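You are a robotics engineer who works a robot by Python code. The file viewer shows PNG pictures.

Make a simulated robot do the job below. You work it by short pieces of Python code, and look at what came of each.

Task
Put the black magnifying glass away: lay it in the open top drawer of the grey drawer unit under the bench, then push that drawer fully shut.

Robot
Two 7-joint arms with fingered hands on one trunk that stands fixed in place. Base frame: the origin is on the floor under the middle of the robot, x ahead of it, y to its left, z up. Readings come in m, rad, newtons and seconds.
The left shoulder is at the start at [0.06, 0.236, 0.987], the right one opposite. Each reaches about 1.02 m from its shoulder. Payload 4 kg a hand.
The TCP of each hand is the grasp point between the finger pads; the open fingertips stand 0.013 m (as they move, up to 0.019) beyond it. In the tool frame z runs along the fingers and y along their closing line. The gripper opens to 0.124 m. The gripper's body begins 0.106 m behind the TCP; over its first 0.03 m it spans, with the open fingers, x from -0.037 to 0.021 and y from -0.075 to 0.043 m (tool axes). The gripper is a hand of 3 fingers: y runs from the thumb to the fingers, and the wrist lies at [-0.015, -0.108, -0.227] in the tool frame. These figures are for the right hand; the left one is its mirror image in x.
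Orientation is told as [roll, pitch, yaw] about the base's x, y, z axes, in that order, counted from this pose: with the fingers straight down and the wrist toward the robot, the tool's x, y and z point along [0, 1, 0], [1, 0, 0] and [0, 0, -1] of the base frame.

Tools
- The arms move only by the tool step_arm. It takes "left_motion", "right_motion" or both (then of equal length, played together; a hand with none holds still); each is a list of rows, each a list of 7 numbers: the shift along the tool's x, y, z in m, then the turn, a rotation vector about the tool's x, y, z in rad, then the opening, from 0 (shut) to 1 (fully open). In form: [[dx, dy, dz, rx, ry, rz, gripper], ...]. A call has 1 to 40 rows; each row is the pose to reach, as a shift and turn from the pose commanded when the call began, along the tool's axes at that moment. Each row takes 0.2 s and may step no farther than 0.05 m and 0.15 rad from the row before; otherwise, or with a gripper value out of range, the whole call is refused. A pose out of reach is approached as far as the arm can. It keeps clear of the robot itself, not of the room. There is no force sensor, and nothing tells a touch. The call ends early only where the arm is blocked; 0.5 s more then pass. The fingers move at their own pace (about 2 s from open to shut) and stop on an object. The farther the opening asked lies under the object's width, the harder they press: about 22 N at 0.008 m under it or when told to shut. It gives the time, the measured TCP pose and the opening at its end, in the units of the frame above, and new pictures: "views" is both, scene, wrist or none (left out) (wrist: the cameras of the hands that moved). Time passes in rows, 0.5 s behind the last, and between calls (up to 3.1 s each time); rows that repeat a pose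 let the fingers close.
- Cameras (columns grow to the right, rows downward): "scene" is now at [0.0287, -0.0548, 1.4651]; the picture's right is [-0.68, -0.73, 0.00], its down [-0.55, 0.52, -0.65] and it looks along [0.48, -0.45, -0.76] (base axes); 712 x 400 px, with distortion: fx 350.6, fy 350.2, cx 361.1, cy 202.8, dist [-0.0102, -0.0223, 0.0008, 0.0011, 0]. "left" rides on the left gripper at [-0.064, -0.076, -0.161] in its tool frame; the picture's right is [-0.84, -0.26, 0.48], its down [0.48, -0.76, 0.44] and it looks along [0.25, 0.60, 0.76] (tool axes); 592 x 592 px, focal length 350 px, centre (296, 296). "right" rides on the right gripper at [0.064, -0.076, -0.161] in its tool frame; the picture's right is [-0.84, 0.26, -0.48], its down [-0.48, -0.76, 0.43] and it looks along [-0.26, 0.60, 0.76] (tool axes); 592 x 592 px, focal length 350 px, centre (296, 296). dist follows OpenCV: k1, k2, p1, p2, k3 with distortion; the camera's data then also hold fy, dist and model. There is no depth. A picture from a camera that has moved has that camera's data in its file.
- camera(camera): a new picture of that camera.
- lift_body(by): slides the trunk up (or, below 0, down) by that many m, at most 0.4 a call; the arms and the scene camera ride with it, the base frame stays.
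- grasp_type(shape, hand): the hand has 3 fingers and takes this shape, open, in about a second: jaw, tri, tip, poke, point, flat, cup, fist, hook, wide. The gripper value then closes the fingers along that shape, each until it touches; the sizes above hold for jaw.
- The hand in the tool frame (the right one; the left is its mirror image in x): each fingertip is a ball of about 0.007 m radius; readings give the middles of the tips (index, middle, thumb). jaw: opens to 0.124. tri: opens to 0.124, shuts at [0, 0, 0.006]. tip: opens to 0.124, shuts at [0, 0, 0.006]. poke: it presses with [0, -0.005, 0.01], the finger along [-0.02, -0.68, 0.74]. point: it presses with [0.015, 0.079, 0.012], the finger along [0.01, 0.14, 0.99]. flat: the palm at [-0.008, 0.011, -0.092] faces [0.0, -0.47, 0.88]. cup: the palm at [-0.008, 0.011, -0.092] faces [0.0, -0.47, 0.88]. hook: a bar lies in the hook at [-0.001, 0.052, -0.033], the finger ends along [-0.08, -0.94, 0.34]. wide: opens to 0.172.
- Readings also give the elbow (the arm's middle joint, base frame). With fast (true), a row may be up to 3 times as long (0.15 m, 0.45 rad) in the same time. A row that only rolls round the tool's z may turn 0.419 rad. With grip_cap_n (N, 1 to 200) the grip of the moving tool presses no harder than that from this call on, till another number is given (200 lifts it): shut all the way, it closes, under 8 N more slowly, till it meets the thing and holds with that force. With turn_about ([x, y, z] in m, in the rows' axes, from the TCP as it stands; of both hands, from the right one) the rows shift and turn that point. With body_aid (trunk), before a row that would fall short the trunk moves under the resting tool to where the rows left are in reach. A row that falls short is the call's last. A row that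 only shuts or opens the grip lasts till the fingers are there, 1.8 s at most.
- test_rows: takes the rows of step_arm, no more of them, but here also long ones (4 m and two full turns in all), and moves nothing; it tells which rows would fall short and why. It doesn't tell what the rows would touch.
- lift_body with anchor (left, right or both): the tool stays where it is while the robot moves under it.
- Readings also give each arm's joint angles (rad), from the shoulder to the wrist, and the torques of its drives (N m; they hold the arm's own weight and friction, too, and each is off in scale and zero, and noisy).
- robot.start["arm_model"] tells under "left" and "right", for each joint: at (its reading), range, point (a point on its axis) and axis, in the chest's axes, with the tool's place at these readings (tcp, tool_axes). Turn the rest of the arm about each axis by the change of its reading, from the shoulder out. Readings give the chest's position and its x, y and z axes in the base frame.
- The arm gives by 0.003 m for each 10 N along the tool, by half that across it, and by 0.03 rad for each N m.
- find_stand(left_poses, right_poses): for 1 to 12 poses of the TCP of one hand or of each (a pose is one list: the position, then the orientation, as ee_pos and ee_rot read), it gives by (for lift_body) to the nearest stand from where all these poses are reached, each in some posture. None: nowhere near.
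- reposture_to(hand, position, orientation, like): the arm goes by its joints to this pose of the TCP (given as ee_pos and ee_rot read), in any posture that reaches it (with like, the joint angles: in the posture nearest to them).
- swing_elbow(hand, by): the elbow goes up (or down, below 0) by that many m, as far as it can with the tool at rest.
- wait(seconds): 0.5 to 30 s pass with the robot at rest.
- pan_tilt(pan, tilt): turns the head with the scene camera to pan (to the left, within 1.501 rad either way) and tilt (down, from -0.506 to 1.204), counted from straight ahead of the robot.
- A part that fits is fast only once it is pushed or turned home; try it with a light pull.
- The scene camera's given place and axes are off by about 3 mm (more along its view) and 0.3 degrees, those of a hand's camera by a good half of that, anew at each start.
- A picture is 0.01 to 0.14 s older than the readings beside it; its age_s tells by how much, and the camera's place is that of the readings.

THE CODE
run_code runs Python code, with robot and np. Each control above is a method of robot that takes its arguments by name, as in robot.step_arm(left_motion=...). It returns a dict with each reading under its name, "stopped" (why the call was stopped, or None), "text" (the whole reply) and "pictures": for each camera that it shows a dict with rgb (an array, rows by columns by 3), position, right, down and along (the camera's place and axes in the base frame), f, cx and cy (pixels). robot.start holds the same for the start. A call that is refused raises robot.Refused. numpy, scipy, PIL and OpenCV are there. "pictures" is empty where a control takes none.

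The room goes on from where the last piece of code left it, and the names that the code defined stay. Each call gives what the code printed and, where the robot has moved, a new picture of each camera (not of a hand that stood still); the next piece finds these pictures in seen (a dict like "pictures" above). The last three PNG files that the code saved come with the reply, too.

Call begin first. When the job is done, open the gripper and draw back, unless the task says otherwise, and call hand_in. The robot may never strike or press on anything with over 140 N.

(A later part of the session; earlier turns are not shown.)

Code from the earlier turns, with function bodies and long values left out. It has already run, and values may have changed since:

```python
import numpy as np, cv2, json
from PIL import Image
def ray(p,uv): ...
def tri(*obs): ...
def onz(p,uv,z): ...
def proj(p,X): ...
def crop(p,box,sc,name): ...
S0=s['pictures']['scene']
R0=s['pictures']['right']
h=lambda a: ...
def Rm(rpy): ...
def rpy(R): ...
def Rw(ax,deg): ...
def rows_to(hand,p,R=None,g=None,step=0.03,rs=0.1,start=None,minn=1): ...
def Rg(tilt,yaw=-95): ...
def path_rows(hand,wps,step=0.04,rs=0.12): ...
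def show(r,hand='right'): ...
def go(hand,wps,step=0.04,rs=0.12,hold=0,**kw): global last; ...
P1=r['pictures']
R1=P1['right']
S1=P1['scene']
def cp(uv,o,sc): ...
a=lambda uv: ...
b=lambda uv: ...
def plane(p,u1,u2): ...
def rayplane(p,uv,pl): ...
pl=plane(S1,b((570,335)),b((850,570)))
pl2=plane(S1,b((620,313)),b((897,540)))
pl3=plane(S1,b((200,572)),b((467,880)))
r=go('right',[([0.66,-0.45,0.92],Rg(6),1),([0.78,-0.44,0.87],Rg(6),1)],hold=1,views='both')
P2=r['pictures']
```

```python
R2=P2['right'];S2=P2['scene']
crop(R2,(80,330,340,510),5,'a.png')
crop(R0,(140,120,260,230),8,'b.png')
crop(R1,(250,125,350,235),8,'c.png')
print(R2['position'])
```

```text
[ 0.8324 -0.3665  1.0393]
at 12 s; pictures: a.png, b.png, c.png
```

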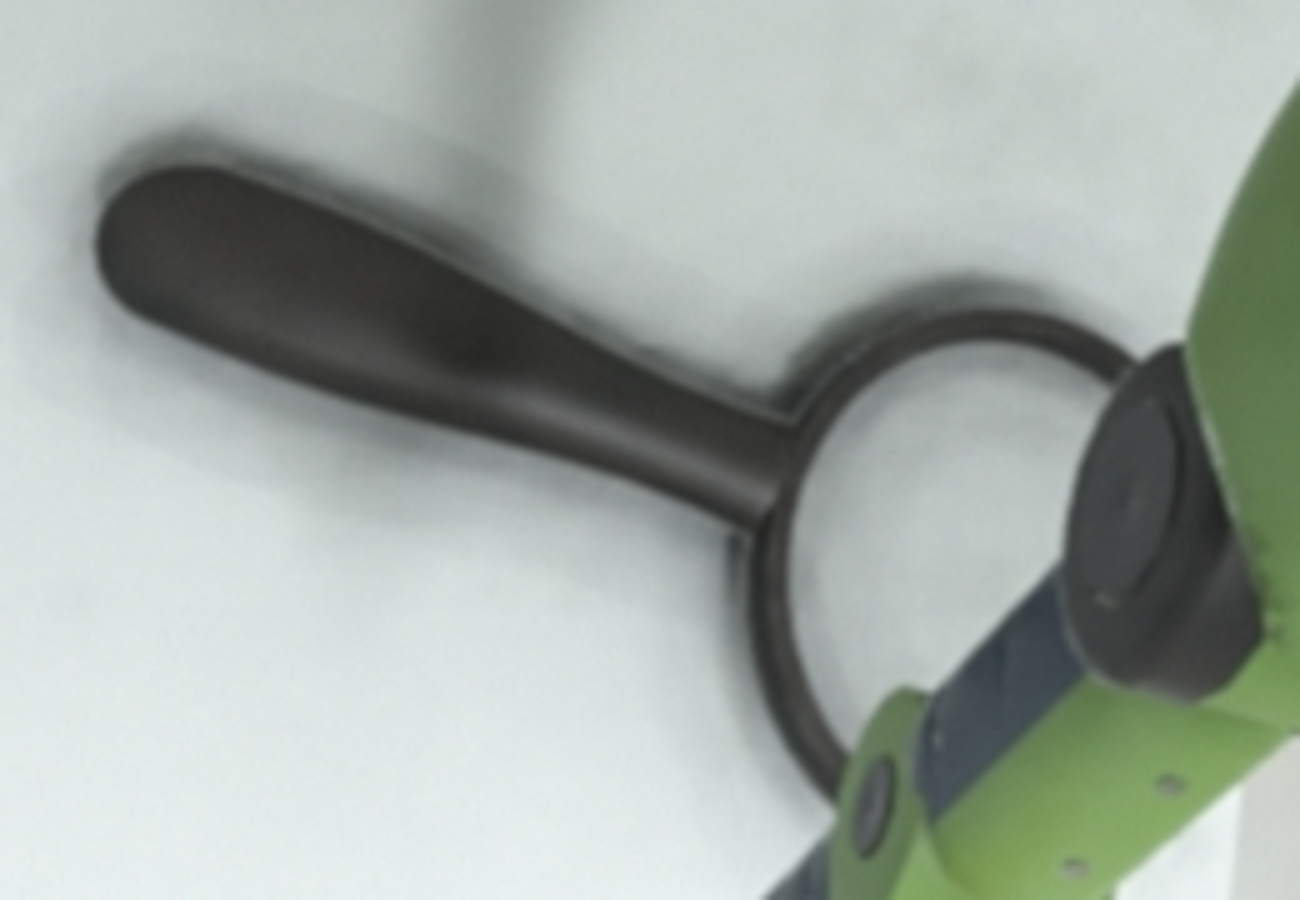

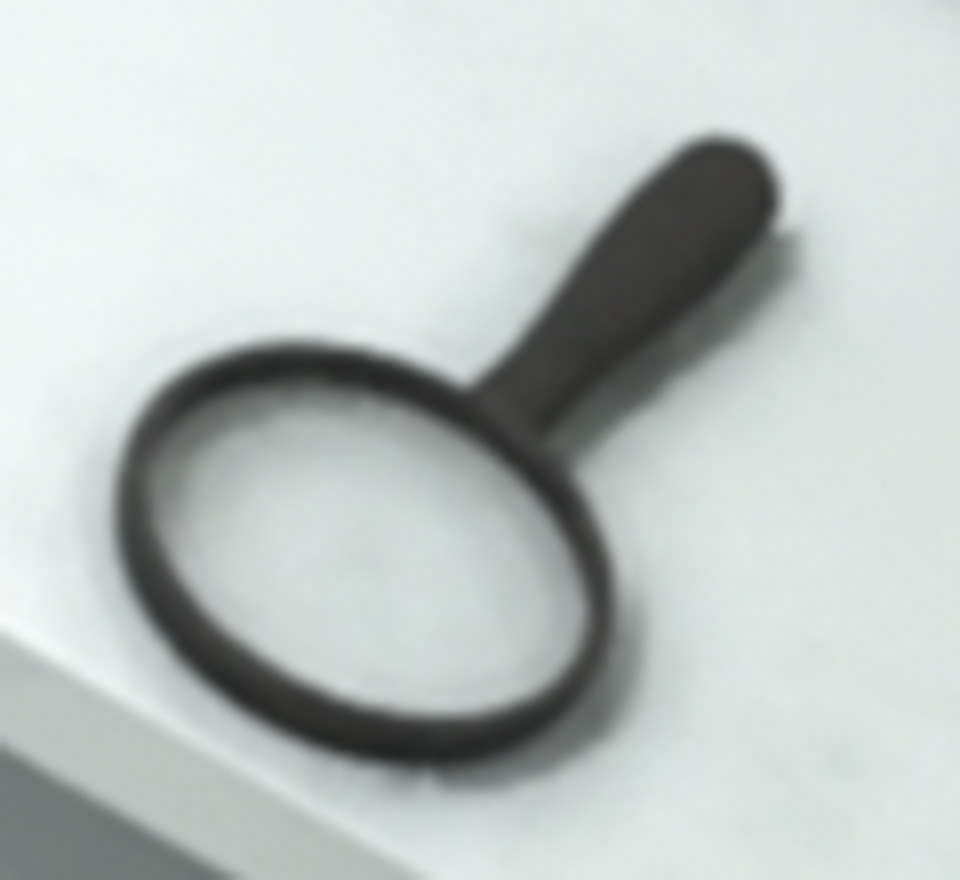

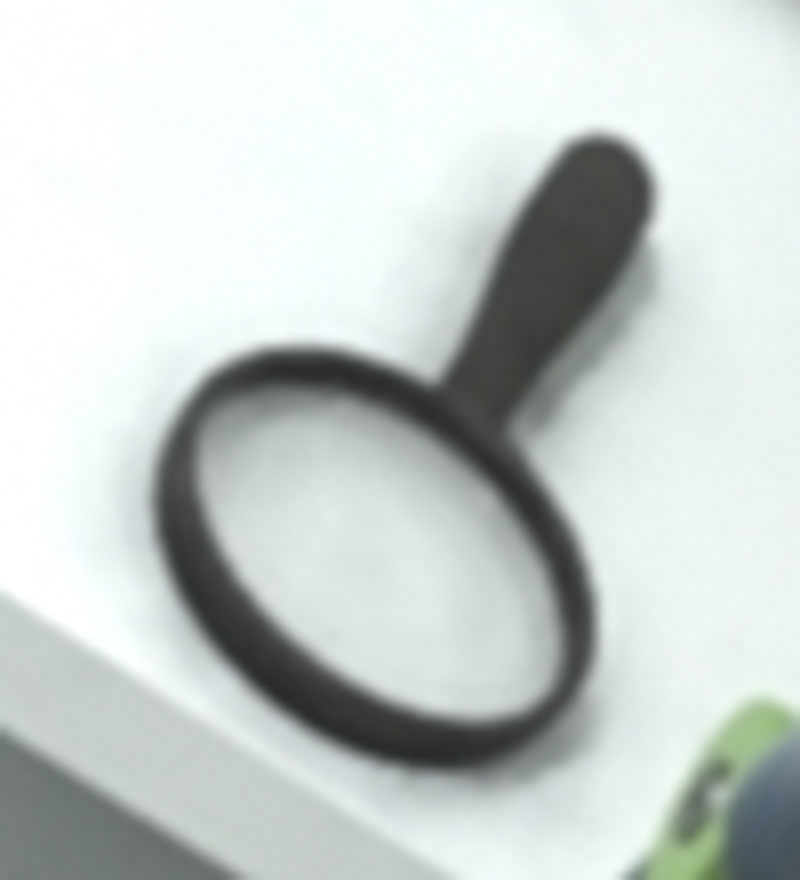

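```python
c2=lambda uv:cp(uv,(80,330),5); c0=lambda uv:cp(uv,(140,120),8); c1=lambda uv:cp(uv,(250,125),8)
print('end',tri((R2,c2((170,240))),(R0,c0((718,192))),(R1,c1((600,188)))))
print('neck',tri((R2,c2((772,478))),(R0,c0((508,412))),(R1,c1((475,410)))))
print('stain',tri((R2,(44,248)),(R0,(290,148)),(R1,(372,152))))
print('corner',tri((R2,(352,277)),(R0,h((616,585))),(S0,h((711,272)))))
for z in (0.755,0.76):
  for u1,u2 in [((790,422),(752,532)),((650,372),(610,472)),((520,303),(470,433)),((350,215),(290,382)),((230,172),(170,332))]:
    A=onz(R2,c2(u1),z);B=onz(R2,c2(u2),z);print(z,(A+B)/2,np.linalg.norm(A-B))
  print('tip',onz(R2,c2((100,222)),z))
# bench edge planes
plA=plane(R2,(0,116),(305,249)); 
print('side edge',rayplane(R0,h((703,306)),plA),rayplane(R0,h((662,440)),plA))
plB=plane(R2,(351,290),(318,590))
print('front edge',rayplane(R0,c0((0,632)),plB),rayplane(R0,c0((420,878)),plB),rayplane(R1,c1((0,592)),plB),rayplane(R1,c1((455,878)),plB))
```

```text
end (array([ 0.8724, -0.4438,  0.7603]), array([0.0004, 0.001 , 0.0008]))
neck (array([ 0.779 , -0.4366,  0.7652]), array([0.0023, 0.0027, 0.0005]))
stain (array([ 0.9687, -0.5306,  0.7534]), array([0.0025, 0.0028, 0.0003]))
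corner (array([ 0.6879, -0.6441,  0.7584]), array([0.0102, 0.0053, 0.0053]))
0.755 [ 0.7764 -0.4373  0.755 ] 0.017564762087852192
0.755 [ 0.8002 -0.4391  0.755 ] 0.016010244795478117
0.755 [ 0.8223 -0.4411  0.755 ] 0.020470014291111154
0.755 [ 0.85   -0.4436  0.755 ] 0.025841786984808168
0.755 [ 0.8683 -0.445   0.755 ] 0.024672063799425725
tip [ 0.8827 -0.4446  0.755 ]
0.76 [ 0.7774 -0.436   0.76  ] 0.017255849634671572
0.76 [ 0.8007 -0.4378  0.76  ] 0.01572867172485769
0.76 [ 0.8225 -0.4398  0.76  ] 0.02011000700495028
0.76 [ 0.8497 -0.4423  0.76  ] 0.025387306031856915
0.76 [ 0.8677 -0.4436  0.76  ] 0.024238154833554727
tip [ 0.8818 -0.4432  0.76  ]
side edge [ 1.1104 -0.6549  0.7426] [ 0.877  -0.656   0.7426]
front edge [ 0.6871 -0.3966  0.7539] [ 0.6868 -0.4695  0.7539] [ 0.6861 -0.38    0.7518] [ 0.686  -0.4664  0.7523]
at 12 s; pictures: none, as the robot has not moved
```

```python
def tips(r,hand='right'):
    return np.array(r[hand+'_ee_pos'])+np.array(r[hand+'_fingertips'])@Rm(r[hand+'_ee_rot']).T
r=go('right',[([0.808,-0.438,0.82],Rg(4,-94.5),1)],hold=1)
for g in (0.13,0.25,0.36):
    r=go('right',[([0.808,-0.438,0.82],Rg(4,-94.5),g)],hold=2,views='wrist'); print(tips(r))
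P3=r['pictures']
```

```text
t 12.8 stopped None pos [0.8082, -0.4375, 0.8226] rot [0.072, -0.001, -1.653] w 0.1238
  q [0.045, 1.035, -0.106, 0.86, -0.958, 1.286, 1.892] tau [-11.28, -26.76, 1.14, -8.25, -0.87, -0.2, 0.19] elbow [0.4199, -0.3158, 1.1386] chest [0.0026, -0.0, 0.9867]
  tips [[0.0083, 0.0687, 0.0052], [-0.0093, 0.0685, 0.0048], [-0.0003, -0.0686, 0.0025]]
  err [0.0002 0.0005 0.0026] [-0.0012 -0.0021 -0.0037]
t 15.7 stopped None pos [0.8083, -0.4375, 0.8224] rot [0.072, -0.003, -1.654] w 0.0145
  q [0.045, 1.035, -0.106, 0.86, -0.958, 1.285, 1.894] tau [-11.61, -27.13, 1.16, -8.25, -0.81, -0.12, 0.16] elbow [0.4206, -0.314, 1.1389] chest [0.0026, -0.0, 0.9867]
  tips [[0.0083, 0.0155, 0.0051], [-0.0087, 0.0152, 0.0051], [0.0001, -0.0149, 0.0079]]
  err [0.0003 0.0005 0.0024] [-0.0032 -0.0019 -0.0047]
[[ 0.8156 -0.4537  0.818 ]
 [ 0.7988 -0.452   0.8167]
 [ 0.8102 -0.4227  0.8145]]
t 16.9 stopped None pos [0.8083, -0.4375, 0.8224] rot [0.072, -0.003, -1.654] w 0.0298
  q [0.045, 1.035, -0.106, 0.86, -0.958, 1.285, 1.894] tau [-11.51, -27.22, 1.4, -8.32, -0.78, -0.08, 0.1] elbow [0.4206, -0.314, 1.1389] chest [0.0026, -0.0, 0.9867]
  tips [[0.0078, 0.0219, 0.0045], [-0.0088, 0.0223, 0.0049], [-0.0003, -0.0231, 0.0075]]
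  err [0.0003 0.0005 0.0024] [-0.0032 -0.0019 -0.0047]
[[ 0.8146 -0.46    0.8185]
 [ 0.798  -0.459   0.8169]
 [ 0.8105 -0.4145  0.8148]]
t 18.1 stopped None pos [0.8083, -0.4375, 0.8224] rot [0.072, -0.003, -1.654] w 0.0457
  q [0.045, 1.035, -0.106, 0.86, -0.958, 1.285, 1.894] tau [-11.64, -26.76, 1.46, -8.29, -0.83, -0.13, 0.17] elbow [0.4206, -0.314, 1.1389] chest [0.0026, -0.0, 0.9867]
  tips [[0.0088, 0.029, 0.005], [-0.0089, 0.0293, 0.0049], [0.0004, -0.0312, 0.0079]]
  err [0.0003 0.0005 0.0024] [-0.0032 -0.0019 -0.0047]
[[ 0.815  -0.4672  0.8181]
 [ 0.7974 -0.466   0.817 ]
 [ 0.8119 -0.4065  0.8145]]
at 18 s; pictures: scene, right
```

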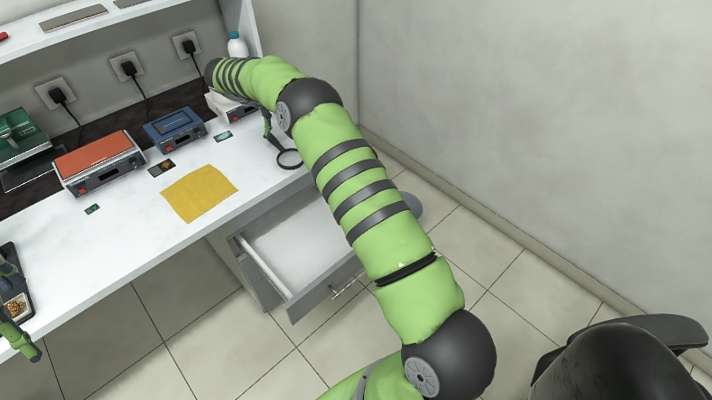

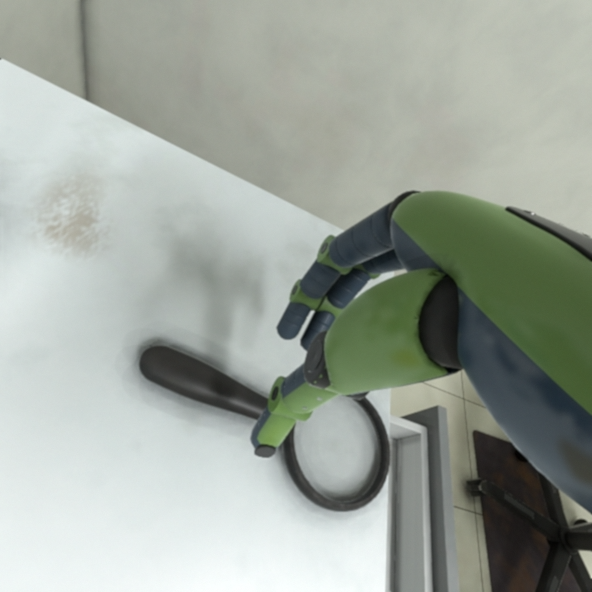

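```python
R3=P3['right']
RG=Rw([1,0,0],3.5)@Rg(4,-94.5)
print(RG)
print(robot.test_rows(right_motion=path_rows('right',[([0.808,-0.4385,0.78],RG,.36),([0.808,-0.4385,0.76],RG,.36)]))['text'])
r=go('right',[([0.808,-0.4385,0.785],RG,.36)],step=0.012,hold=1,views='both'); print(tips(r))
P4=r['pictures'];R4=P4['right']
crop(R4,(140,240,460,520),4,'a.png')
```

```text
[[ 0.9945 -0.0785  0.0695]
 [-0.0824 -0.9951  0.0554]
 [ 0.0648 -0.0609 -0.996 ]]
every row is in reach
right fingertips at the last pose, as now bent (base frame): [[0.814, -0.468, 0.756], [0.797, -0.466, 0.755], [0.811, -0.407, 0.756]]
t 19.2 stopped None pos [0.8083, -0.4394, 0.7865] rot [0.067, 0.057, -1.648] w 0.0457
  q [0.087, 1.066, -0.087, 0.86, -0.923, 1.23, 1.88] tau [-11.06, -27.51, 1.93, -8.17, -0.62, -0.23, 0.21] elbow [0.4242, -0.3217, 1.1232] chest [0.0026, -0.0, 0.9867]
  tips [[0.0088, 0.029, 0.005], [-0.0089, 0.0293, 0.0049], [0.0004, -0.0312, 0.0079]]
  err [ 0.0003 -0.0009  0.0015] [-0.004  -0.0017  0.0014]
[[ 0.8152 -0.4687  0.7805]
 [ 0.7975 -0.4676  0.7794]
 [ 0.8117 -0.408   0.7804]]
at 19 s; pictures: scene, right, a.png
```

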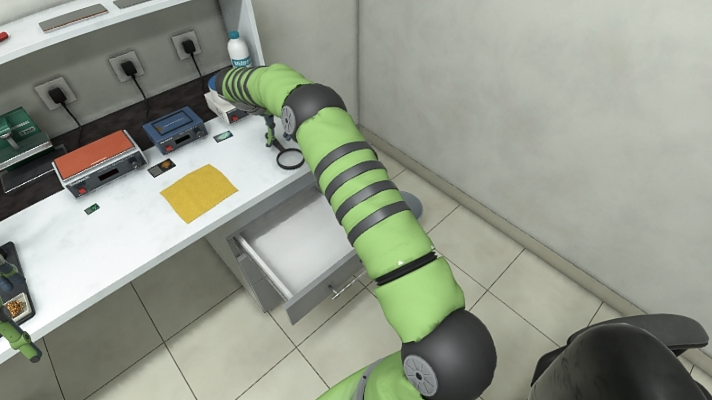

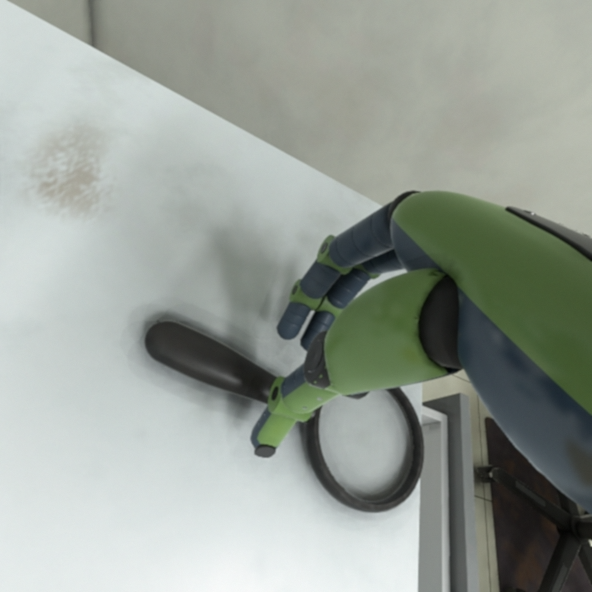

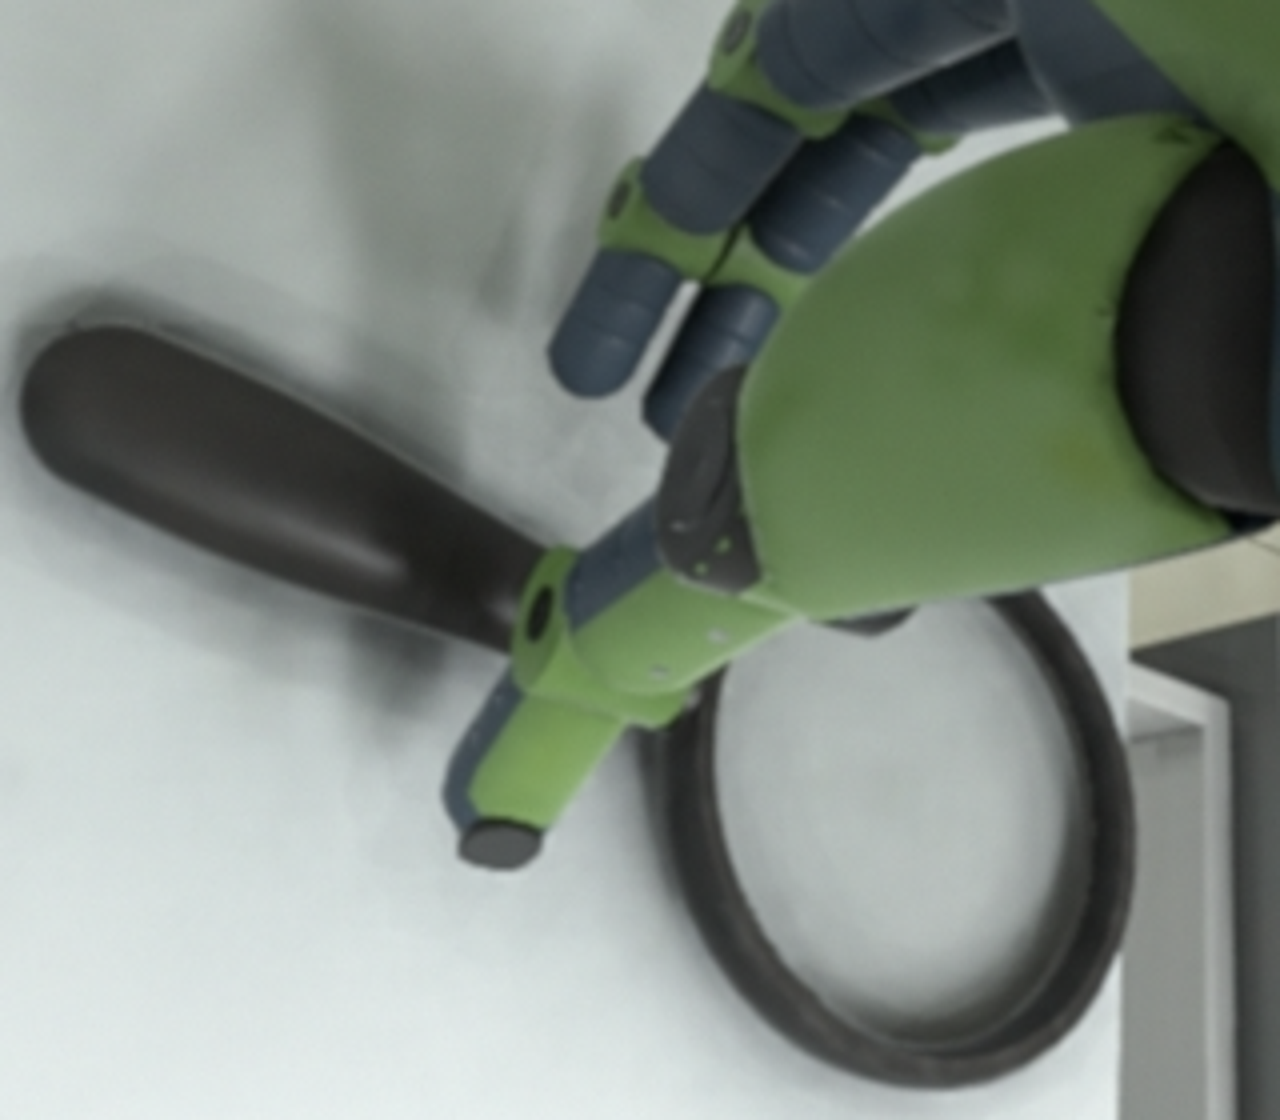

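```python
def ortho(p,xr,yr,z,res=0.0005):
    xs=np.arange(xr[0],xr[1],res);ys=np.arange(yr[0],yr[1],res)
    X,Y=np.meshgrid(xs[::-1],ys[::-1],indexing='ij')
    P=np.stack([X,Y,np.full_like(X,z)],-1).reshape(-1,3)
    uv=proj(p,P).T.reshape(X.shape+(2,)).astype(np.float32)
    return cv2.remap(p['rgb'],uv[...,0],uv[...,1],cv2.INTER_CUBIC)
def hp(im):
    g=im.astype(np.float32)[...,2];g=cv2.GaussianBlur(g,(0,0),2)-cv2.GaussianBlur(g,(0,0),12);return g/np.linalg.norm(g)
for A,B in ((R2,R4),(R3,R4),(R2,R3),(R0,R4),(R1,R4)):
    zs=np.arange(0.74,0.765,0.001)
    sc=[(hp(ortho(A,(0.93,1.0),(-0.57,-0.49),z))*hp(ortho(B,(0.93,1.0),(-0.57,-0.49),z))).sum() for z in zs]
    print(zs[np.argmax(sc)],max(sc))
ims=[ortho(p,(0.68,0.90),(-0.50,-0.37),0.76) for p in (R0,R2,R3,R4)]
Image.fromarray(np.hstack(ims)).save('a.png')
c4=lambda uv:cp(uv,(140,240),4)
print(tri((R2,c2((170,240))),(R4,c4((105,405))),(R0,c0((718,192)))))
for nm,i in zip('imt',range(3)): print(nm,proj(R4,tips(r)[i]),(proj(R4,tips(r)[i])-[140,240])*4)
```

```text
0.74 0.0034425408
0.74 0.22981344
0.74 0.050707344
0.757 0.3594834
0.753 0.46288535
(array([ 0.8718, -0.4439,  0.7613]), array([0.0006, 0.0004, 0.0008]))
i [282.1817 327.193 ] [568.7268 348.7721]
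m [307.6523 340.4904] [670.6091 401.9616]
t [259.5162 437.2766] [478.0648 789.1062]
at 19 s; pictures: a.png
```

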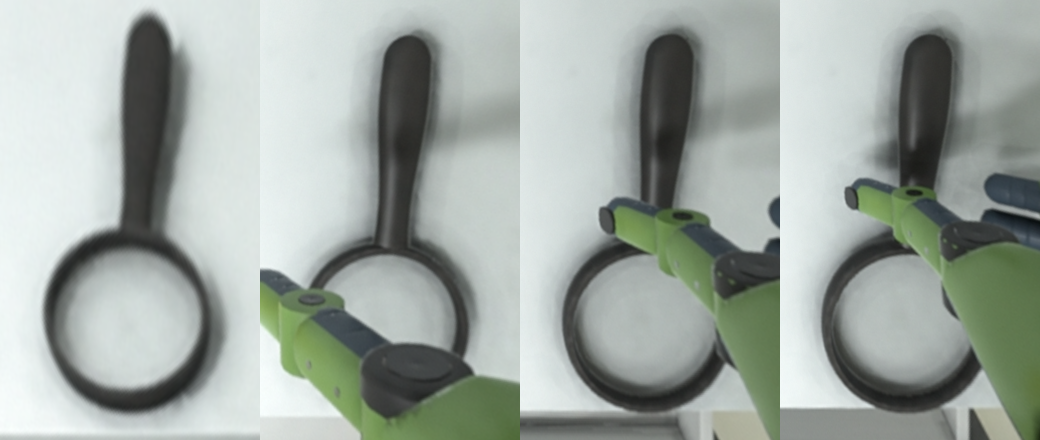

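```python
for z in (0.772,0.767,0.764):
    r=go('right',[([0.808,-0.4385,z],RG,.36)],step=0.007,hold=1,views='wrist'); print(tips(r))
R5=r['pictures']['right']
crop(R5,(140,240,460,520),4,'a.png')
```

```text
t 20.1 stopped None pos [0.809, -0.4382, 0.7731] rot [0.067, 0.057, -1.65] w 0.0457
  q [0.091, 1.08, -0.093, 0.864, -0.925, 1.215, 1.894] tau [-11.47, -27.27, 1.5, -8.38, -0.75, -0.21, 0.22] elbow [0.4263, -0.3251, 1.12] chest [0.0026, -0.0, 0.9867]
  tips [[0.0088, 0.029, 0.005], [-0.0089, 0.0293, 0.0049], [0.0004, -0.0312, 0.0079]]
  err [0.001  0.0003 0.0011] [-0.004  -0.0017 -0.0006]
[[ 0.8158 -0.4675  0.7671]
 [ 0.7982 -0.4664  0.766 ]
 [ 0.8124 -0.4068  0.767 ]]
t 20.9 stopped None pos [0.8081, -0.4389, 0.768] rot [0.067, 0.057, -1.65] w 0.0457
  q [0.093, 1.084, -0.096, 0.869, -0.925, 1.206, 1.899] tau [-11.56, -27.52, 1.17, -7.76, -0.74, -0.2, 0.2] elbow [0.4291, -0.3224, 1.1187] chest [0.0026, -0.0, 0.9867]
  tips [[0.0088, 0.029, 0.005], [-0.0089, 0.0293, 0.0049], [0.0004, -0.0312, 0.0079]]
  err [ 0.0001 -0.0004  0.001 ] [-0.004  -0.0017 -0.0006]
[[ 0.8149 -0.4682  0.762 ]
 [ 0.7973 -0.4671  0.7609]
 [ 0.8115 -0.4075  0.7619]]
t 21.4 stopped None pos [0.8081, -0.4392, 0.7661] rot [0.067, 0.057, -1.65] w 0.0457
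  q [0.094, 1.091, -0.096, 0.862, -0.925, 1.206, 1.899] tau [-11.44, -27.11, 1.39, -8.26, -0.75, -0.22, 0.21] elbow [0.43, -0.3228, 1.1145] chest [0.0027, -0.0, 0.9867]
  tips [[0.0088, 0.029, 0.005], [-0.0089, 0.0293, 0.0049], [0.0004, -0.0312, 0.0079]]
  err [ 0.0001 -0.0007  0.0021] [-0.004  -0.0017 -0.0006]
[[ 0.8149 -0.4685  0.7601]
 [ 0.7973 -0.4674  0.759 ]
 [ 0.8115 -0.4078  0.76  ]]
at 21 s; pictures: scene, right, a.png
```

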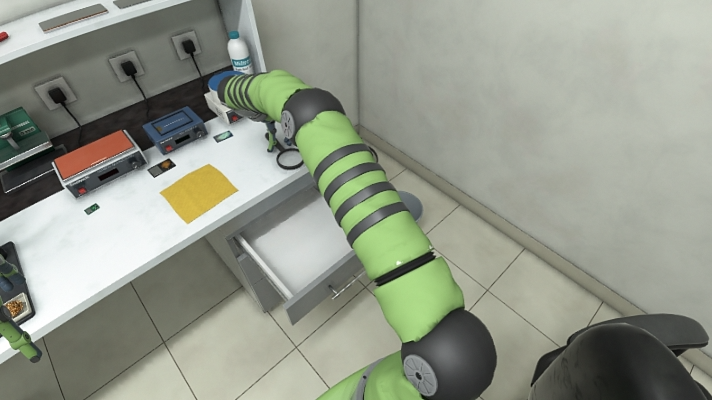

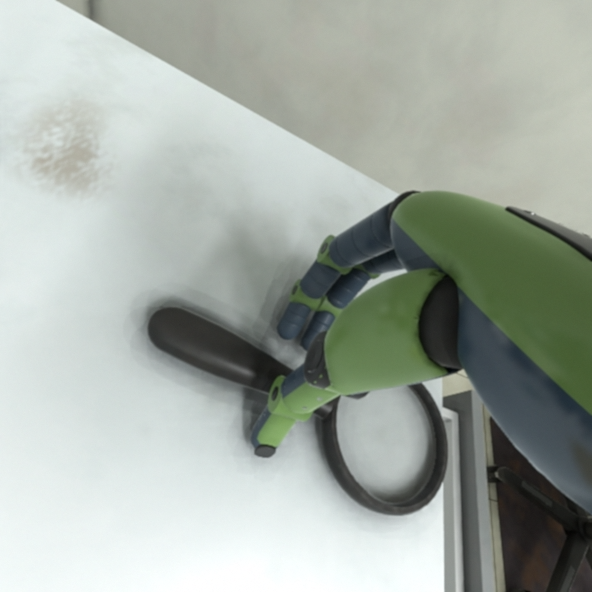

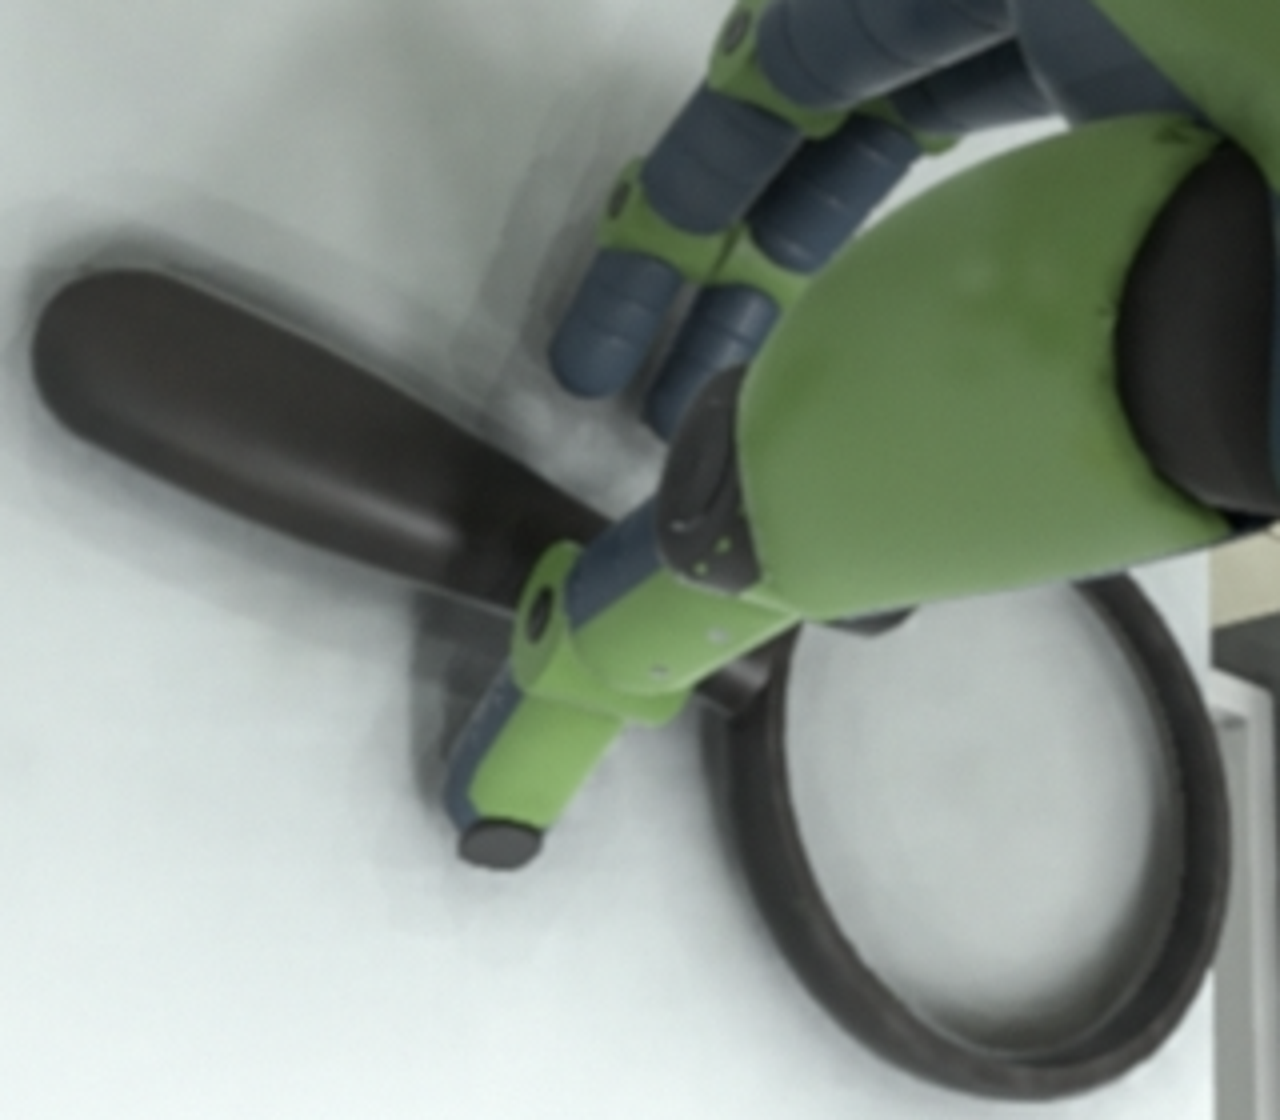

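```python
r=go('right',[([0.807,-0.4385,0.7615],RG,.36)],step=0.007,hold=2,views='wrist'); print(tips(r))
```

```text
t 22.1 stopped None pos [0.8073, -0.4395, 0.7636] rot [0.067, 0.057, -1.648] w 0.0455
  q [0.093, 1.089, -0.098, 0.873, -0.927, 1.201, 1.904] tau [-11.45, -26.3, 1.54, -7.18, -0.5, -0.07, 0.15] elbow [0.4286, -0.3225, 1.1148] chest [0.0025, -0.0, 0.9867]
  tips [[0.0088, 0.029, 0.005], [-0.0089, 0.0293, 0.0049], [0.0004, -0.0312, 0.0079]]
  err [ 0.0003 -0.001   0.0021] [-0.004  -0.0017  0.0014]
[[ 0.8142 -0.4688  0.7576]
 [ 0.7965 -0.4677  0.7565]
 [ 0.8107 -0.4081  0.7575]]
at 22 s; pictures: scene
```

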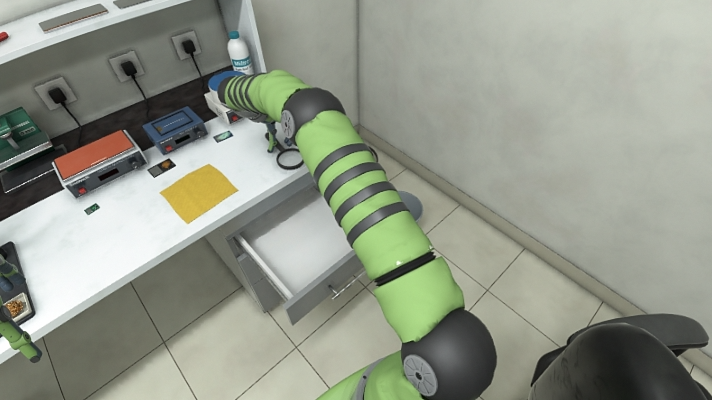

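```python
r=go('right',[([0.807,-0.4385,0.762],RG,.25)],hold=1)
r=go('right',[([0.807,-0.4385,0.762],RG,0.0)],hold=4,views='wrist'); print(tips(r))
R6=r['pictures']['right']
crop(R6,(140,240,460,520),4,'a.png')
```

```text
t 23.6 stopped None pos [0.807, -0.4392, 0.7645] rot [0.067, 0.057, -1.65] w 0.0309
  q [0.093, 1.089, -0.098, 0.873, -0.927, 1.201, 1.904] tau [-11.72, -26.66, 1.33, -7.84, -0.72, -0.07, 0.17] elbow [0.4286, -0.3225, 1.1148] chest [0.0026, -0.0, 0.9867]
  tips [[0.0083, 0.0216, 0.0051], [-0.0094, 0.0218, 0.005], [0.0005, -0.0242, 0.008]]
  err [ 0.     -0.0007  0.0025] [-0.004  -0.0017 -0.0006]
t 25.1 stopped None pos [0.807, -0.4391, 0.7646] rot [0.067, 0.06, -1.65] w 0.0136
  q [0.094, 1.089, -0.098, 0.873, -0.925, 1.201, 1.904] tau [-10.96, -26.98, 1.48, -7.68, -0.71, -0.16, 0.14] elbow [0.4286, -0.3225, 1.1148] chest [0.0026, -0.0, 0.9867]
  tips [[0.0091, 0.0143, 0.0046], [-0.0093, 0.0143, 0.0044], [-0.0007, -0.0144, 0.0073]]
  err [ 0.     -0.0006  0.0026] [-0.0011 -0.0019 -0.0006]
[[ 0.8152 -0.4538  0.7598]
 [ 0.7969 -0.4523  0.7587]
 [ 0.808  -0.4243  0.7581]]
at 25 s; pictures: scene, right, a.png
```

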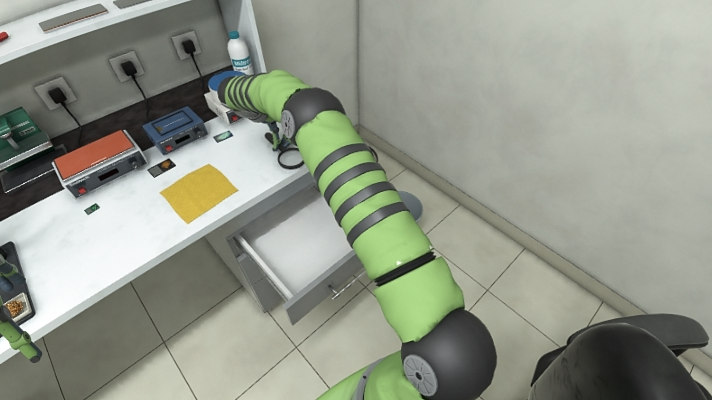

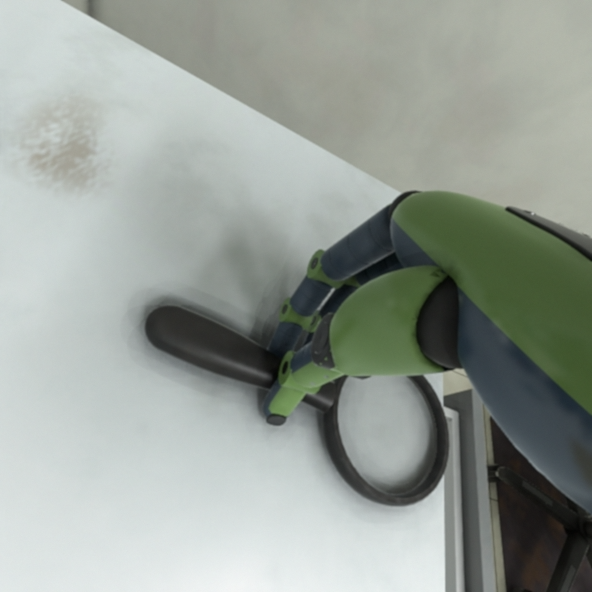

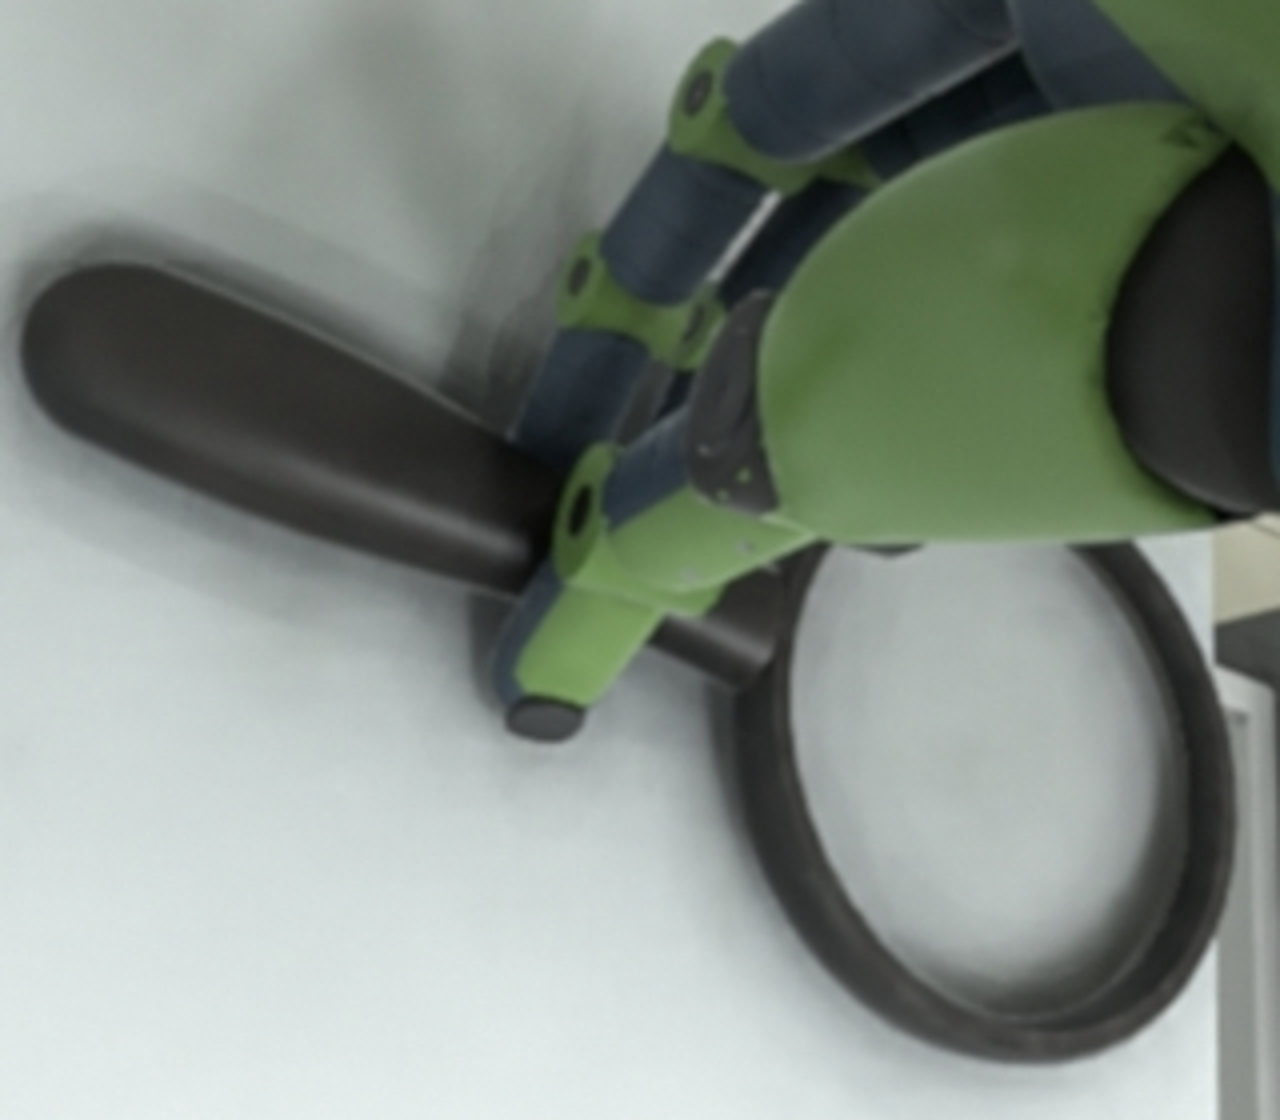

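```python
grasp_pose=(np.array(r['right_ee_pos']),Rm(r['right_ee_rot']))
r=go('right',[([0.807,-0.4385,0.782],RG,0.0)],step=0.004,hold=4,views='both'); print(tips(r))
R7=r['pictures']['right']
crop(R7,(140,240,460,520),4,'a.png')
crop(r['pictures']['scene'],(240,110,340,190),8,'b.png')
```

```text
t 27.2 stopped None pos [0.8063, -0.438, 0.783] rot [0.069, 0.056, -1.648] w 0.0135
  q [0.084, 1.065, -0.098, 0.871, -0.918, 1.22, 1.888] tau [-11.27, -27.92, 1.55, -8.69, -0.77, -0.13, 0.18] elbow [0.423, -0.3197, 1.1244] chest [0.0027, -0.0, 0.9867]
  tips [[0.0083, 0.014, 0.0054], [-0.0093, 0.0143, 0.0044], [-0.0015, -0.0148, 0.0076]]
  err [-0.0007  0.0005  0.001 ] [-0.0052 -0.0036  0.0012]
[[ 0.8139 -0.4523  0.7774]
 [ 0.7963 -0.4513  0.7772]
 [ 0.8065 -0.4228  0.7762]]
at 27 s; pictures: scene, right, a.png, b.png
```

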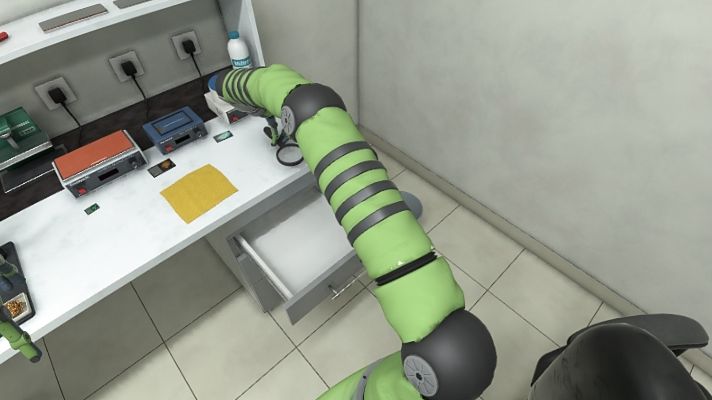

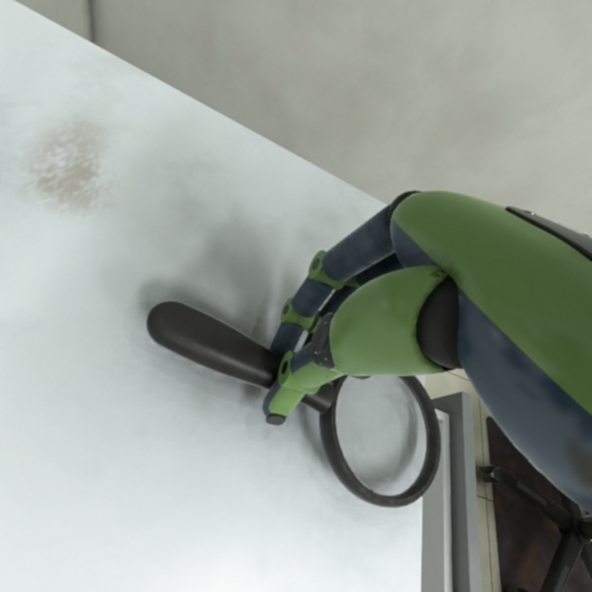

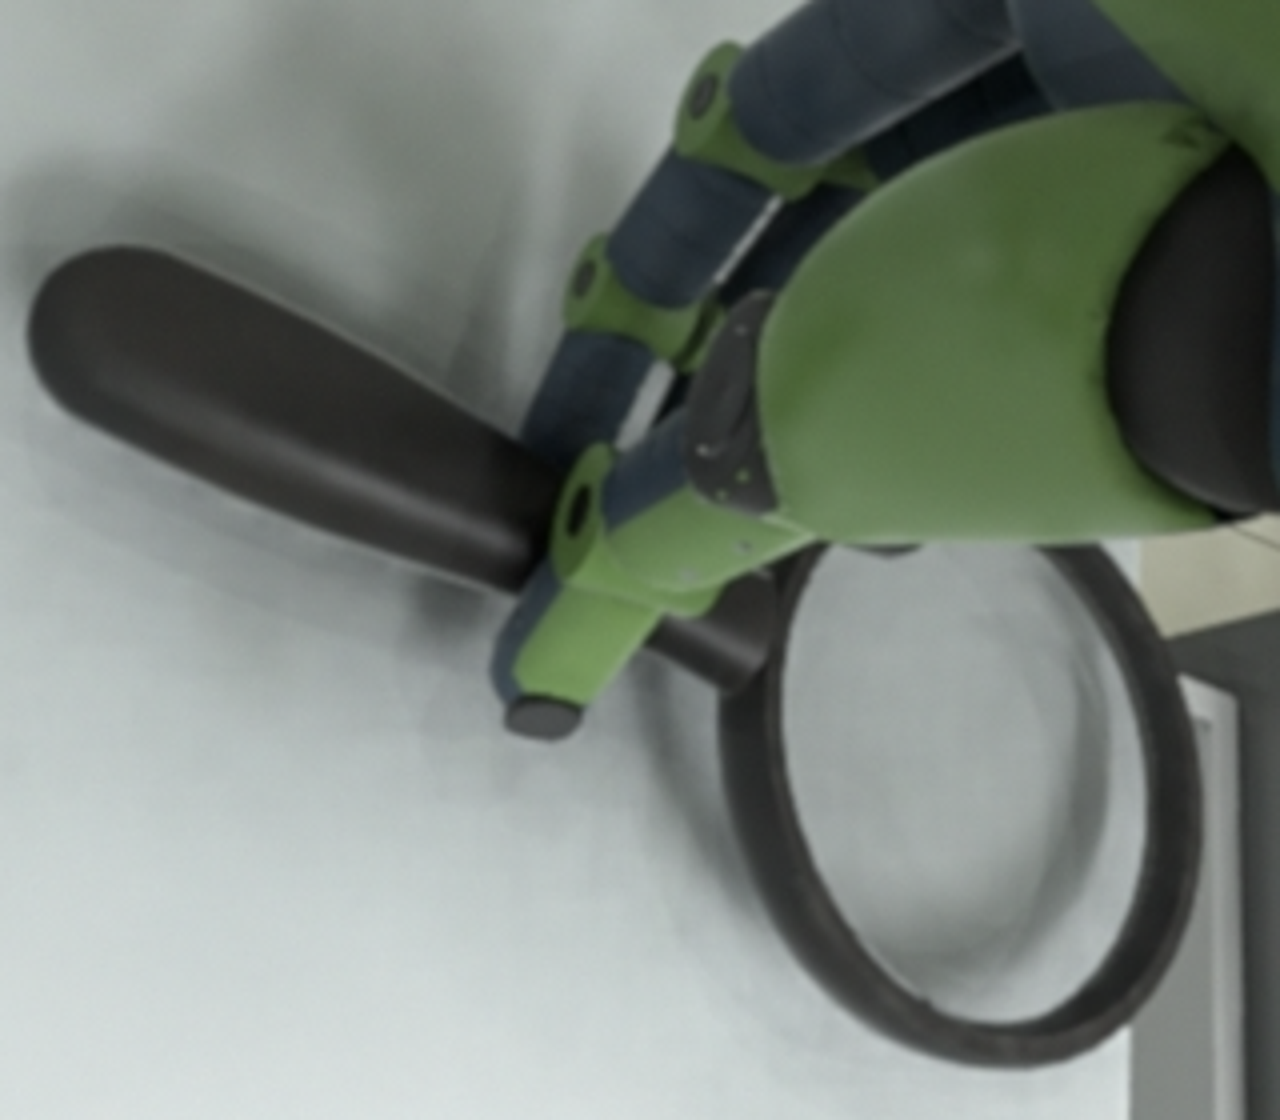

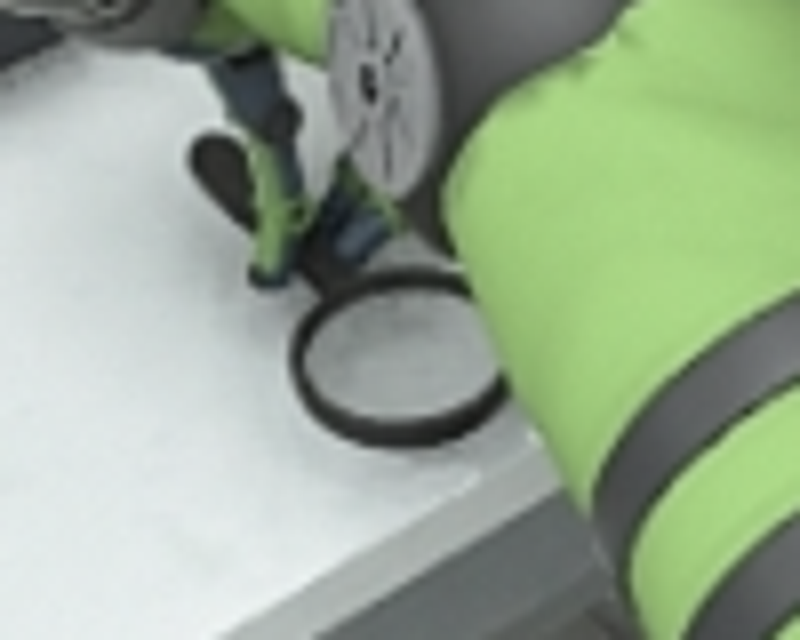

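```python
r=go('right',[([0.805,-0.4385,0.80],RG,0.0)],step=0.005,hold=8,views='both'); print(tips(r))
R8=r['pictures']['right']
crop(R8,(140,240,460,520),4,'a.png')
Rplace=Rw([0,0,1],94.5)@RG
rows=path_rows('right',[([0.76,-0.43,0.84],RG,0),([0.58,-0.36,0.84],Rplace,0),([0.58,-0.36,0.515],Rplace,0)])
print(len(rows),robot.test_rows(right_motion=rows)['text'])
```

```text
t 29.7 stopped None pos [0.8049, -0.4372, 0.8026] rot [0.069, 0.056, -1.648] w 0.0136
  q [0.073, 1.037, -0.099, 0.878, -0.911, 1.237, 1.874] tau [-11.69, -27.95, 1.68, -8.56, -0.77, -0.11, 0.1] elbow [0.4227, -0.3208, 1.1365] chest [0.0027, -0.0, 0.9867]
  tips [[0.0083, 0.014, 0.0054], [-0.0094, 0.0122, 0.0052], [-0.0015, -0.0148, 0.0076]]
  err [-0.0001  0.0013  0.0026] [-0.0052 -0.0036  0.0012]
[[ 0.8125 -0.4515  0.797 ]
 [ 0.795  -0.4483  0.7961]
 [ 0.8051 -0.422   0.7958]]
25 every row is in reach
right fingertips at the last pose, as now bent (base frame): [[0.594, -0.352, 0.511], [0.593, -0.369, 0.51], [0.565, -0.361, 0.509]]
at 30 s; pictures: scene, right, a.png
```

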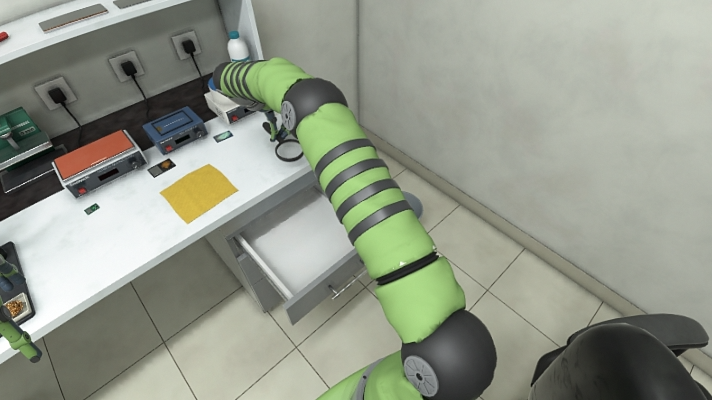

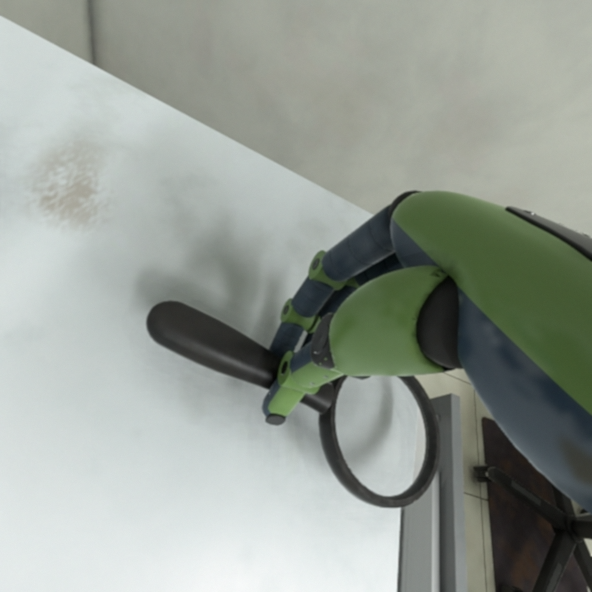

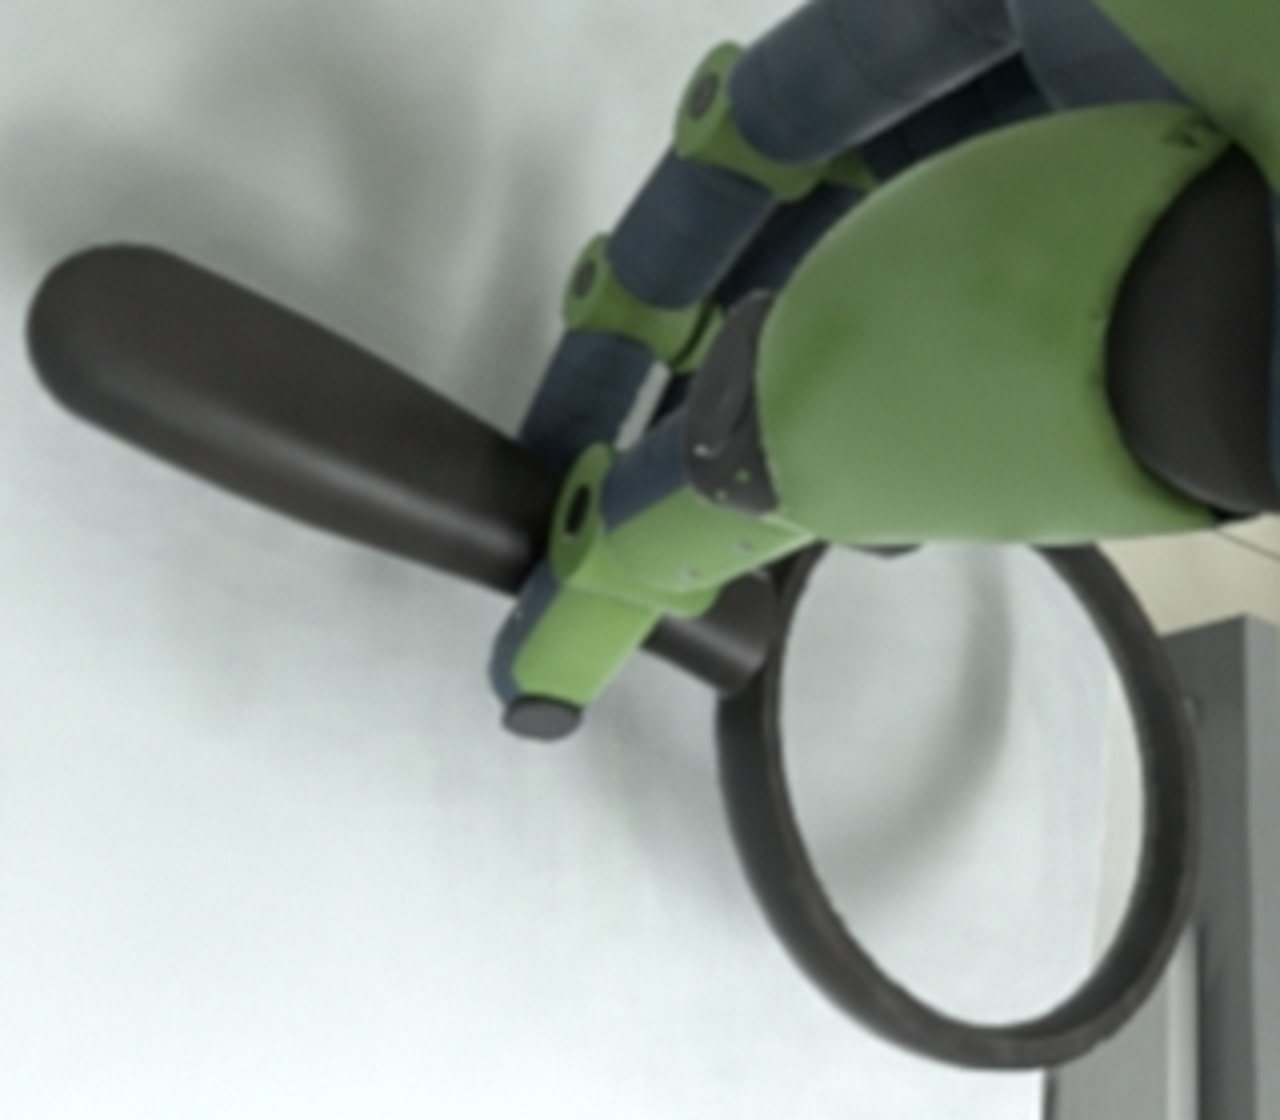

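```python
r=go('right',[([0.79,-0.435,0.815],RG,0),([0.74,-0.40,0.82],Rw([0,0,1],47)@RG,0),([0.575,-0.362,0.82],Rplace,0)],step=0.015,rs=0.06,hold=2,views='both'); print(tips(r))
P9=r['pictures']
```

```text
t 36.5 stopped None pos [0.5744, -0.3612, 0.8209] rot [0.065, 0.059, -0.005] w 0.0148
  q [0.515, 0.323, 0.269, 2.1, -1.108, 0.173, 0.682] tau [-5.99, -17.86, 5.04, -6.53, -0.13, -0.79, 0.12] elbow [0.2064, -0.426, 1.3052] chest [0.0018, -0.0022, 0.9862]
  tips [[0.0078, 0.0133, 0.0048], [-0.0094, 0.0122, 0.0052], [-0.0015, -0.0148, 0.0076]]
  err [-0.0006  0.0008  0.0009] [-0.     -0.0019 -0.0049]
[[ 0.5875 -0.3532  0.8158]
 [ 0.5862 -0.3703  0.8144]
 [ 0.5592 -0.3621  0.8141]]
at 36 s; pictures: scene, right
```

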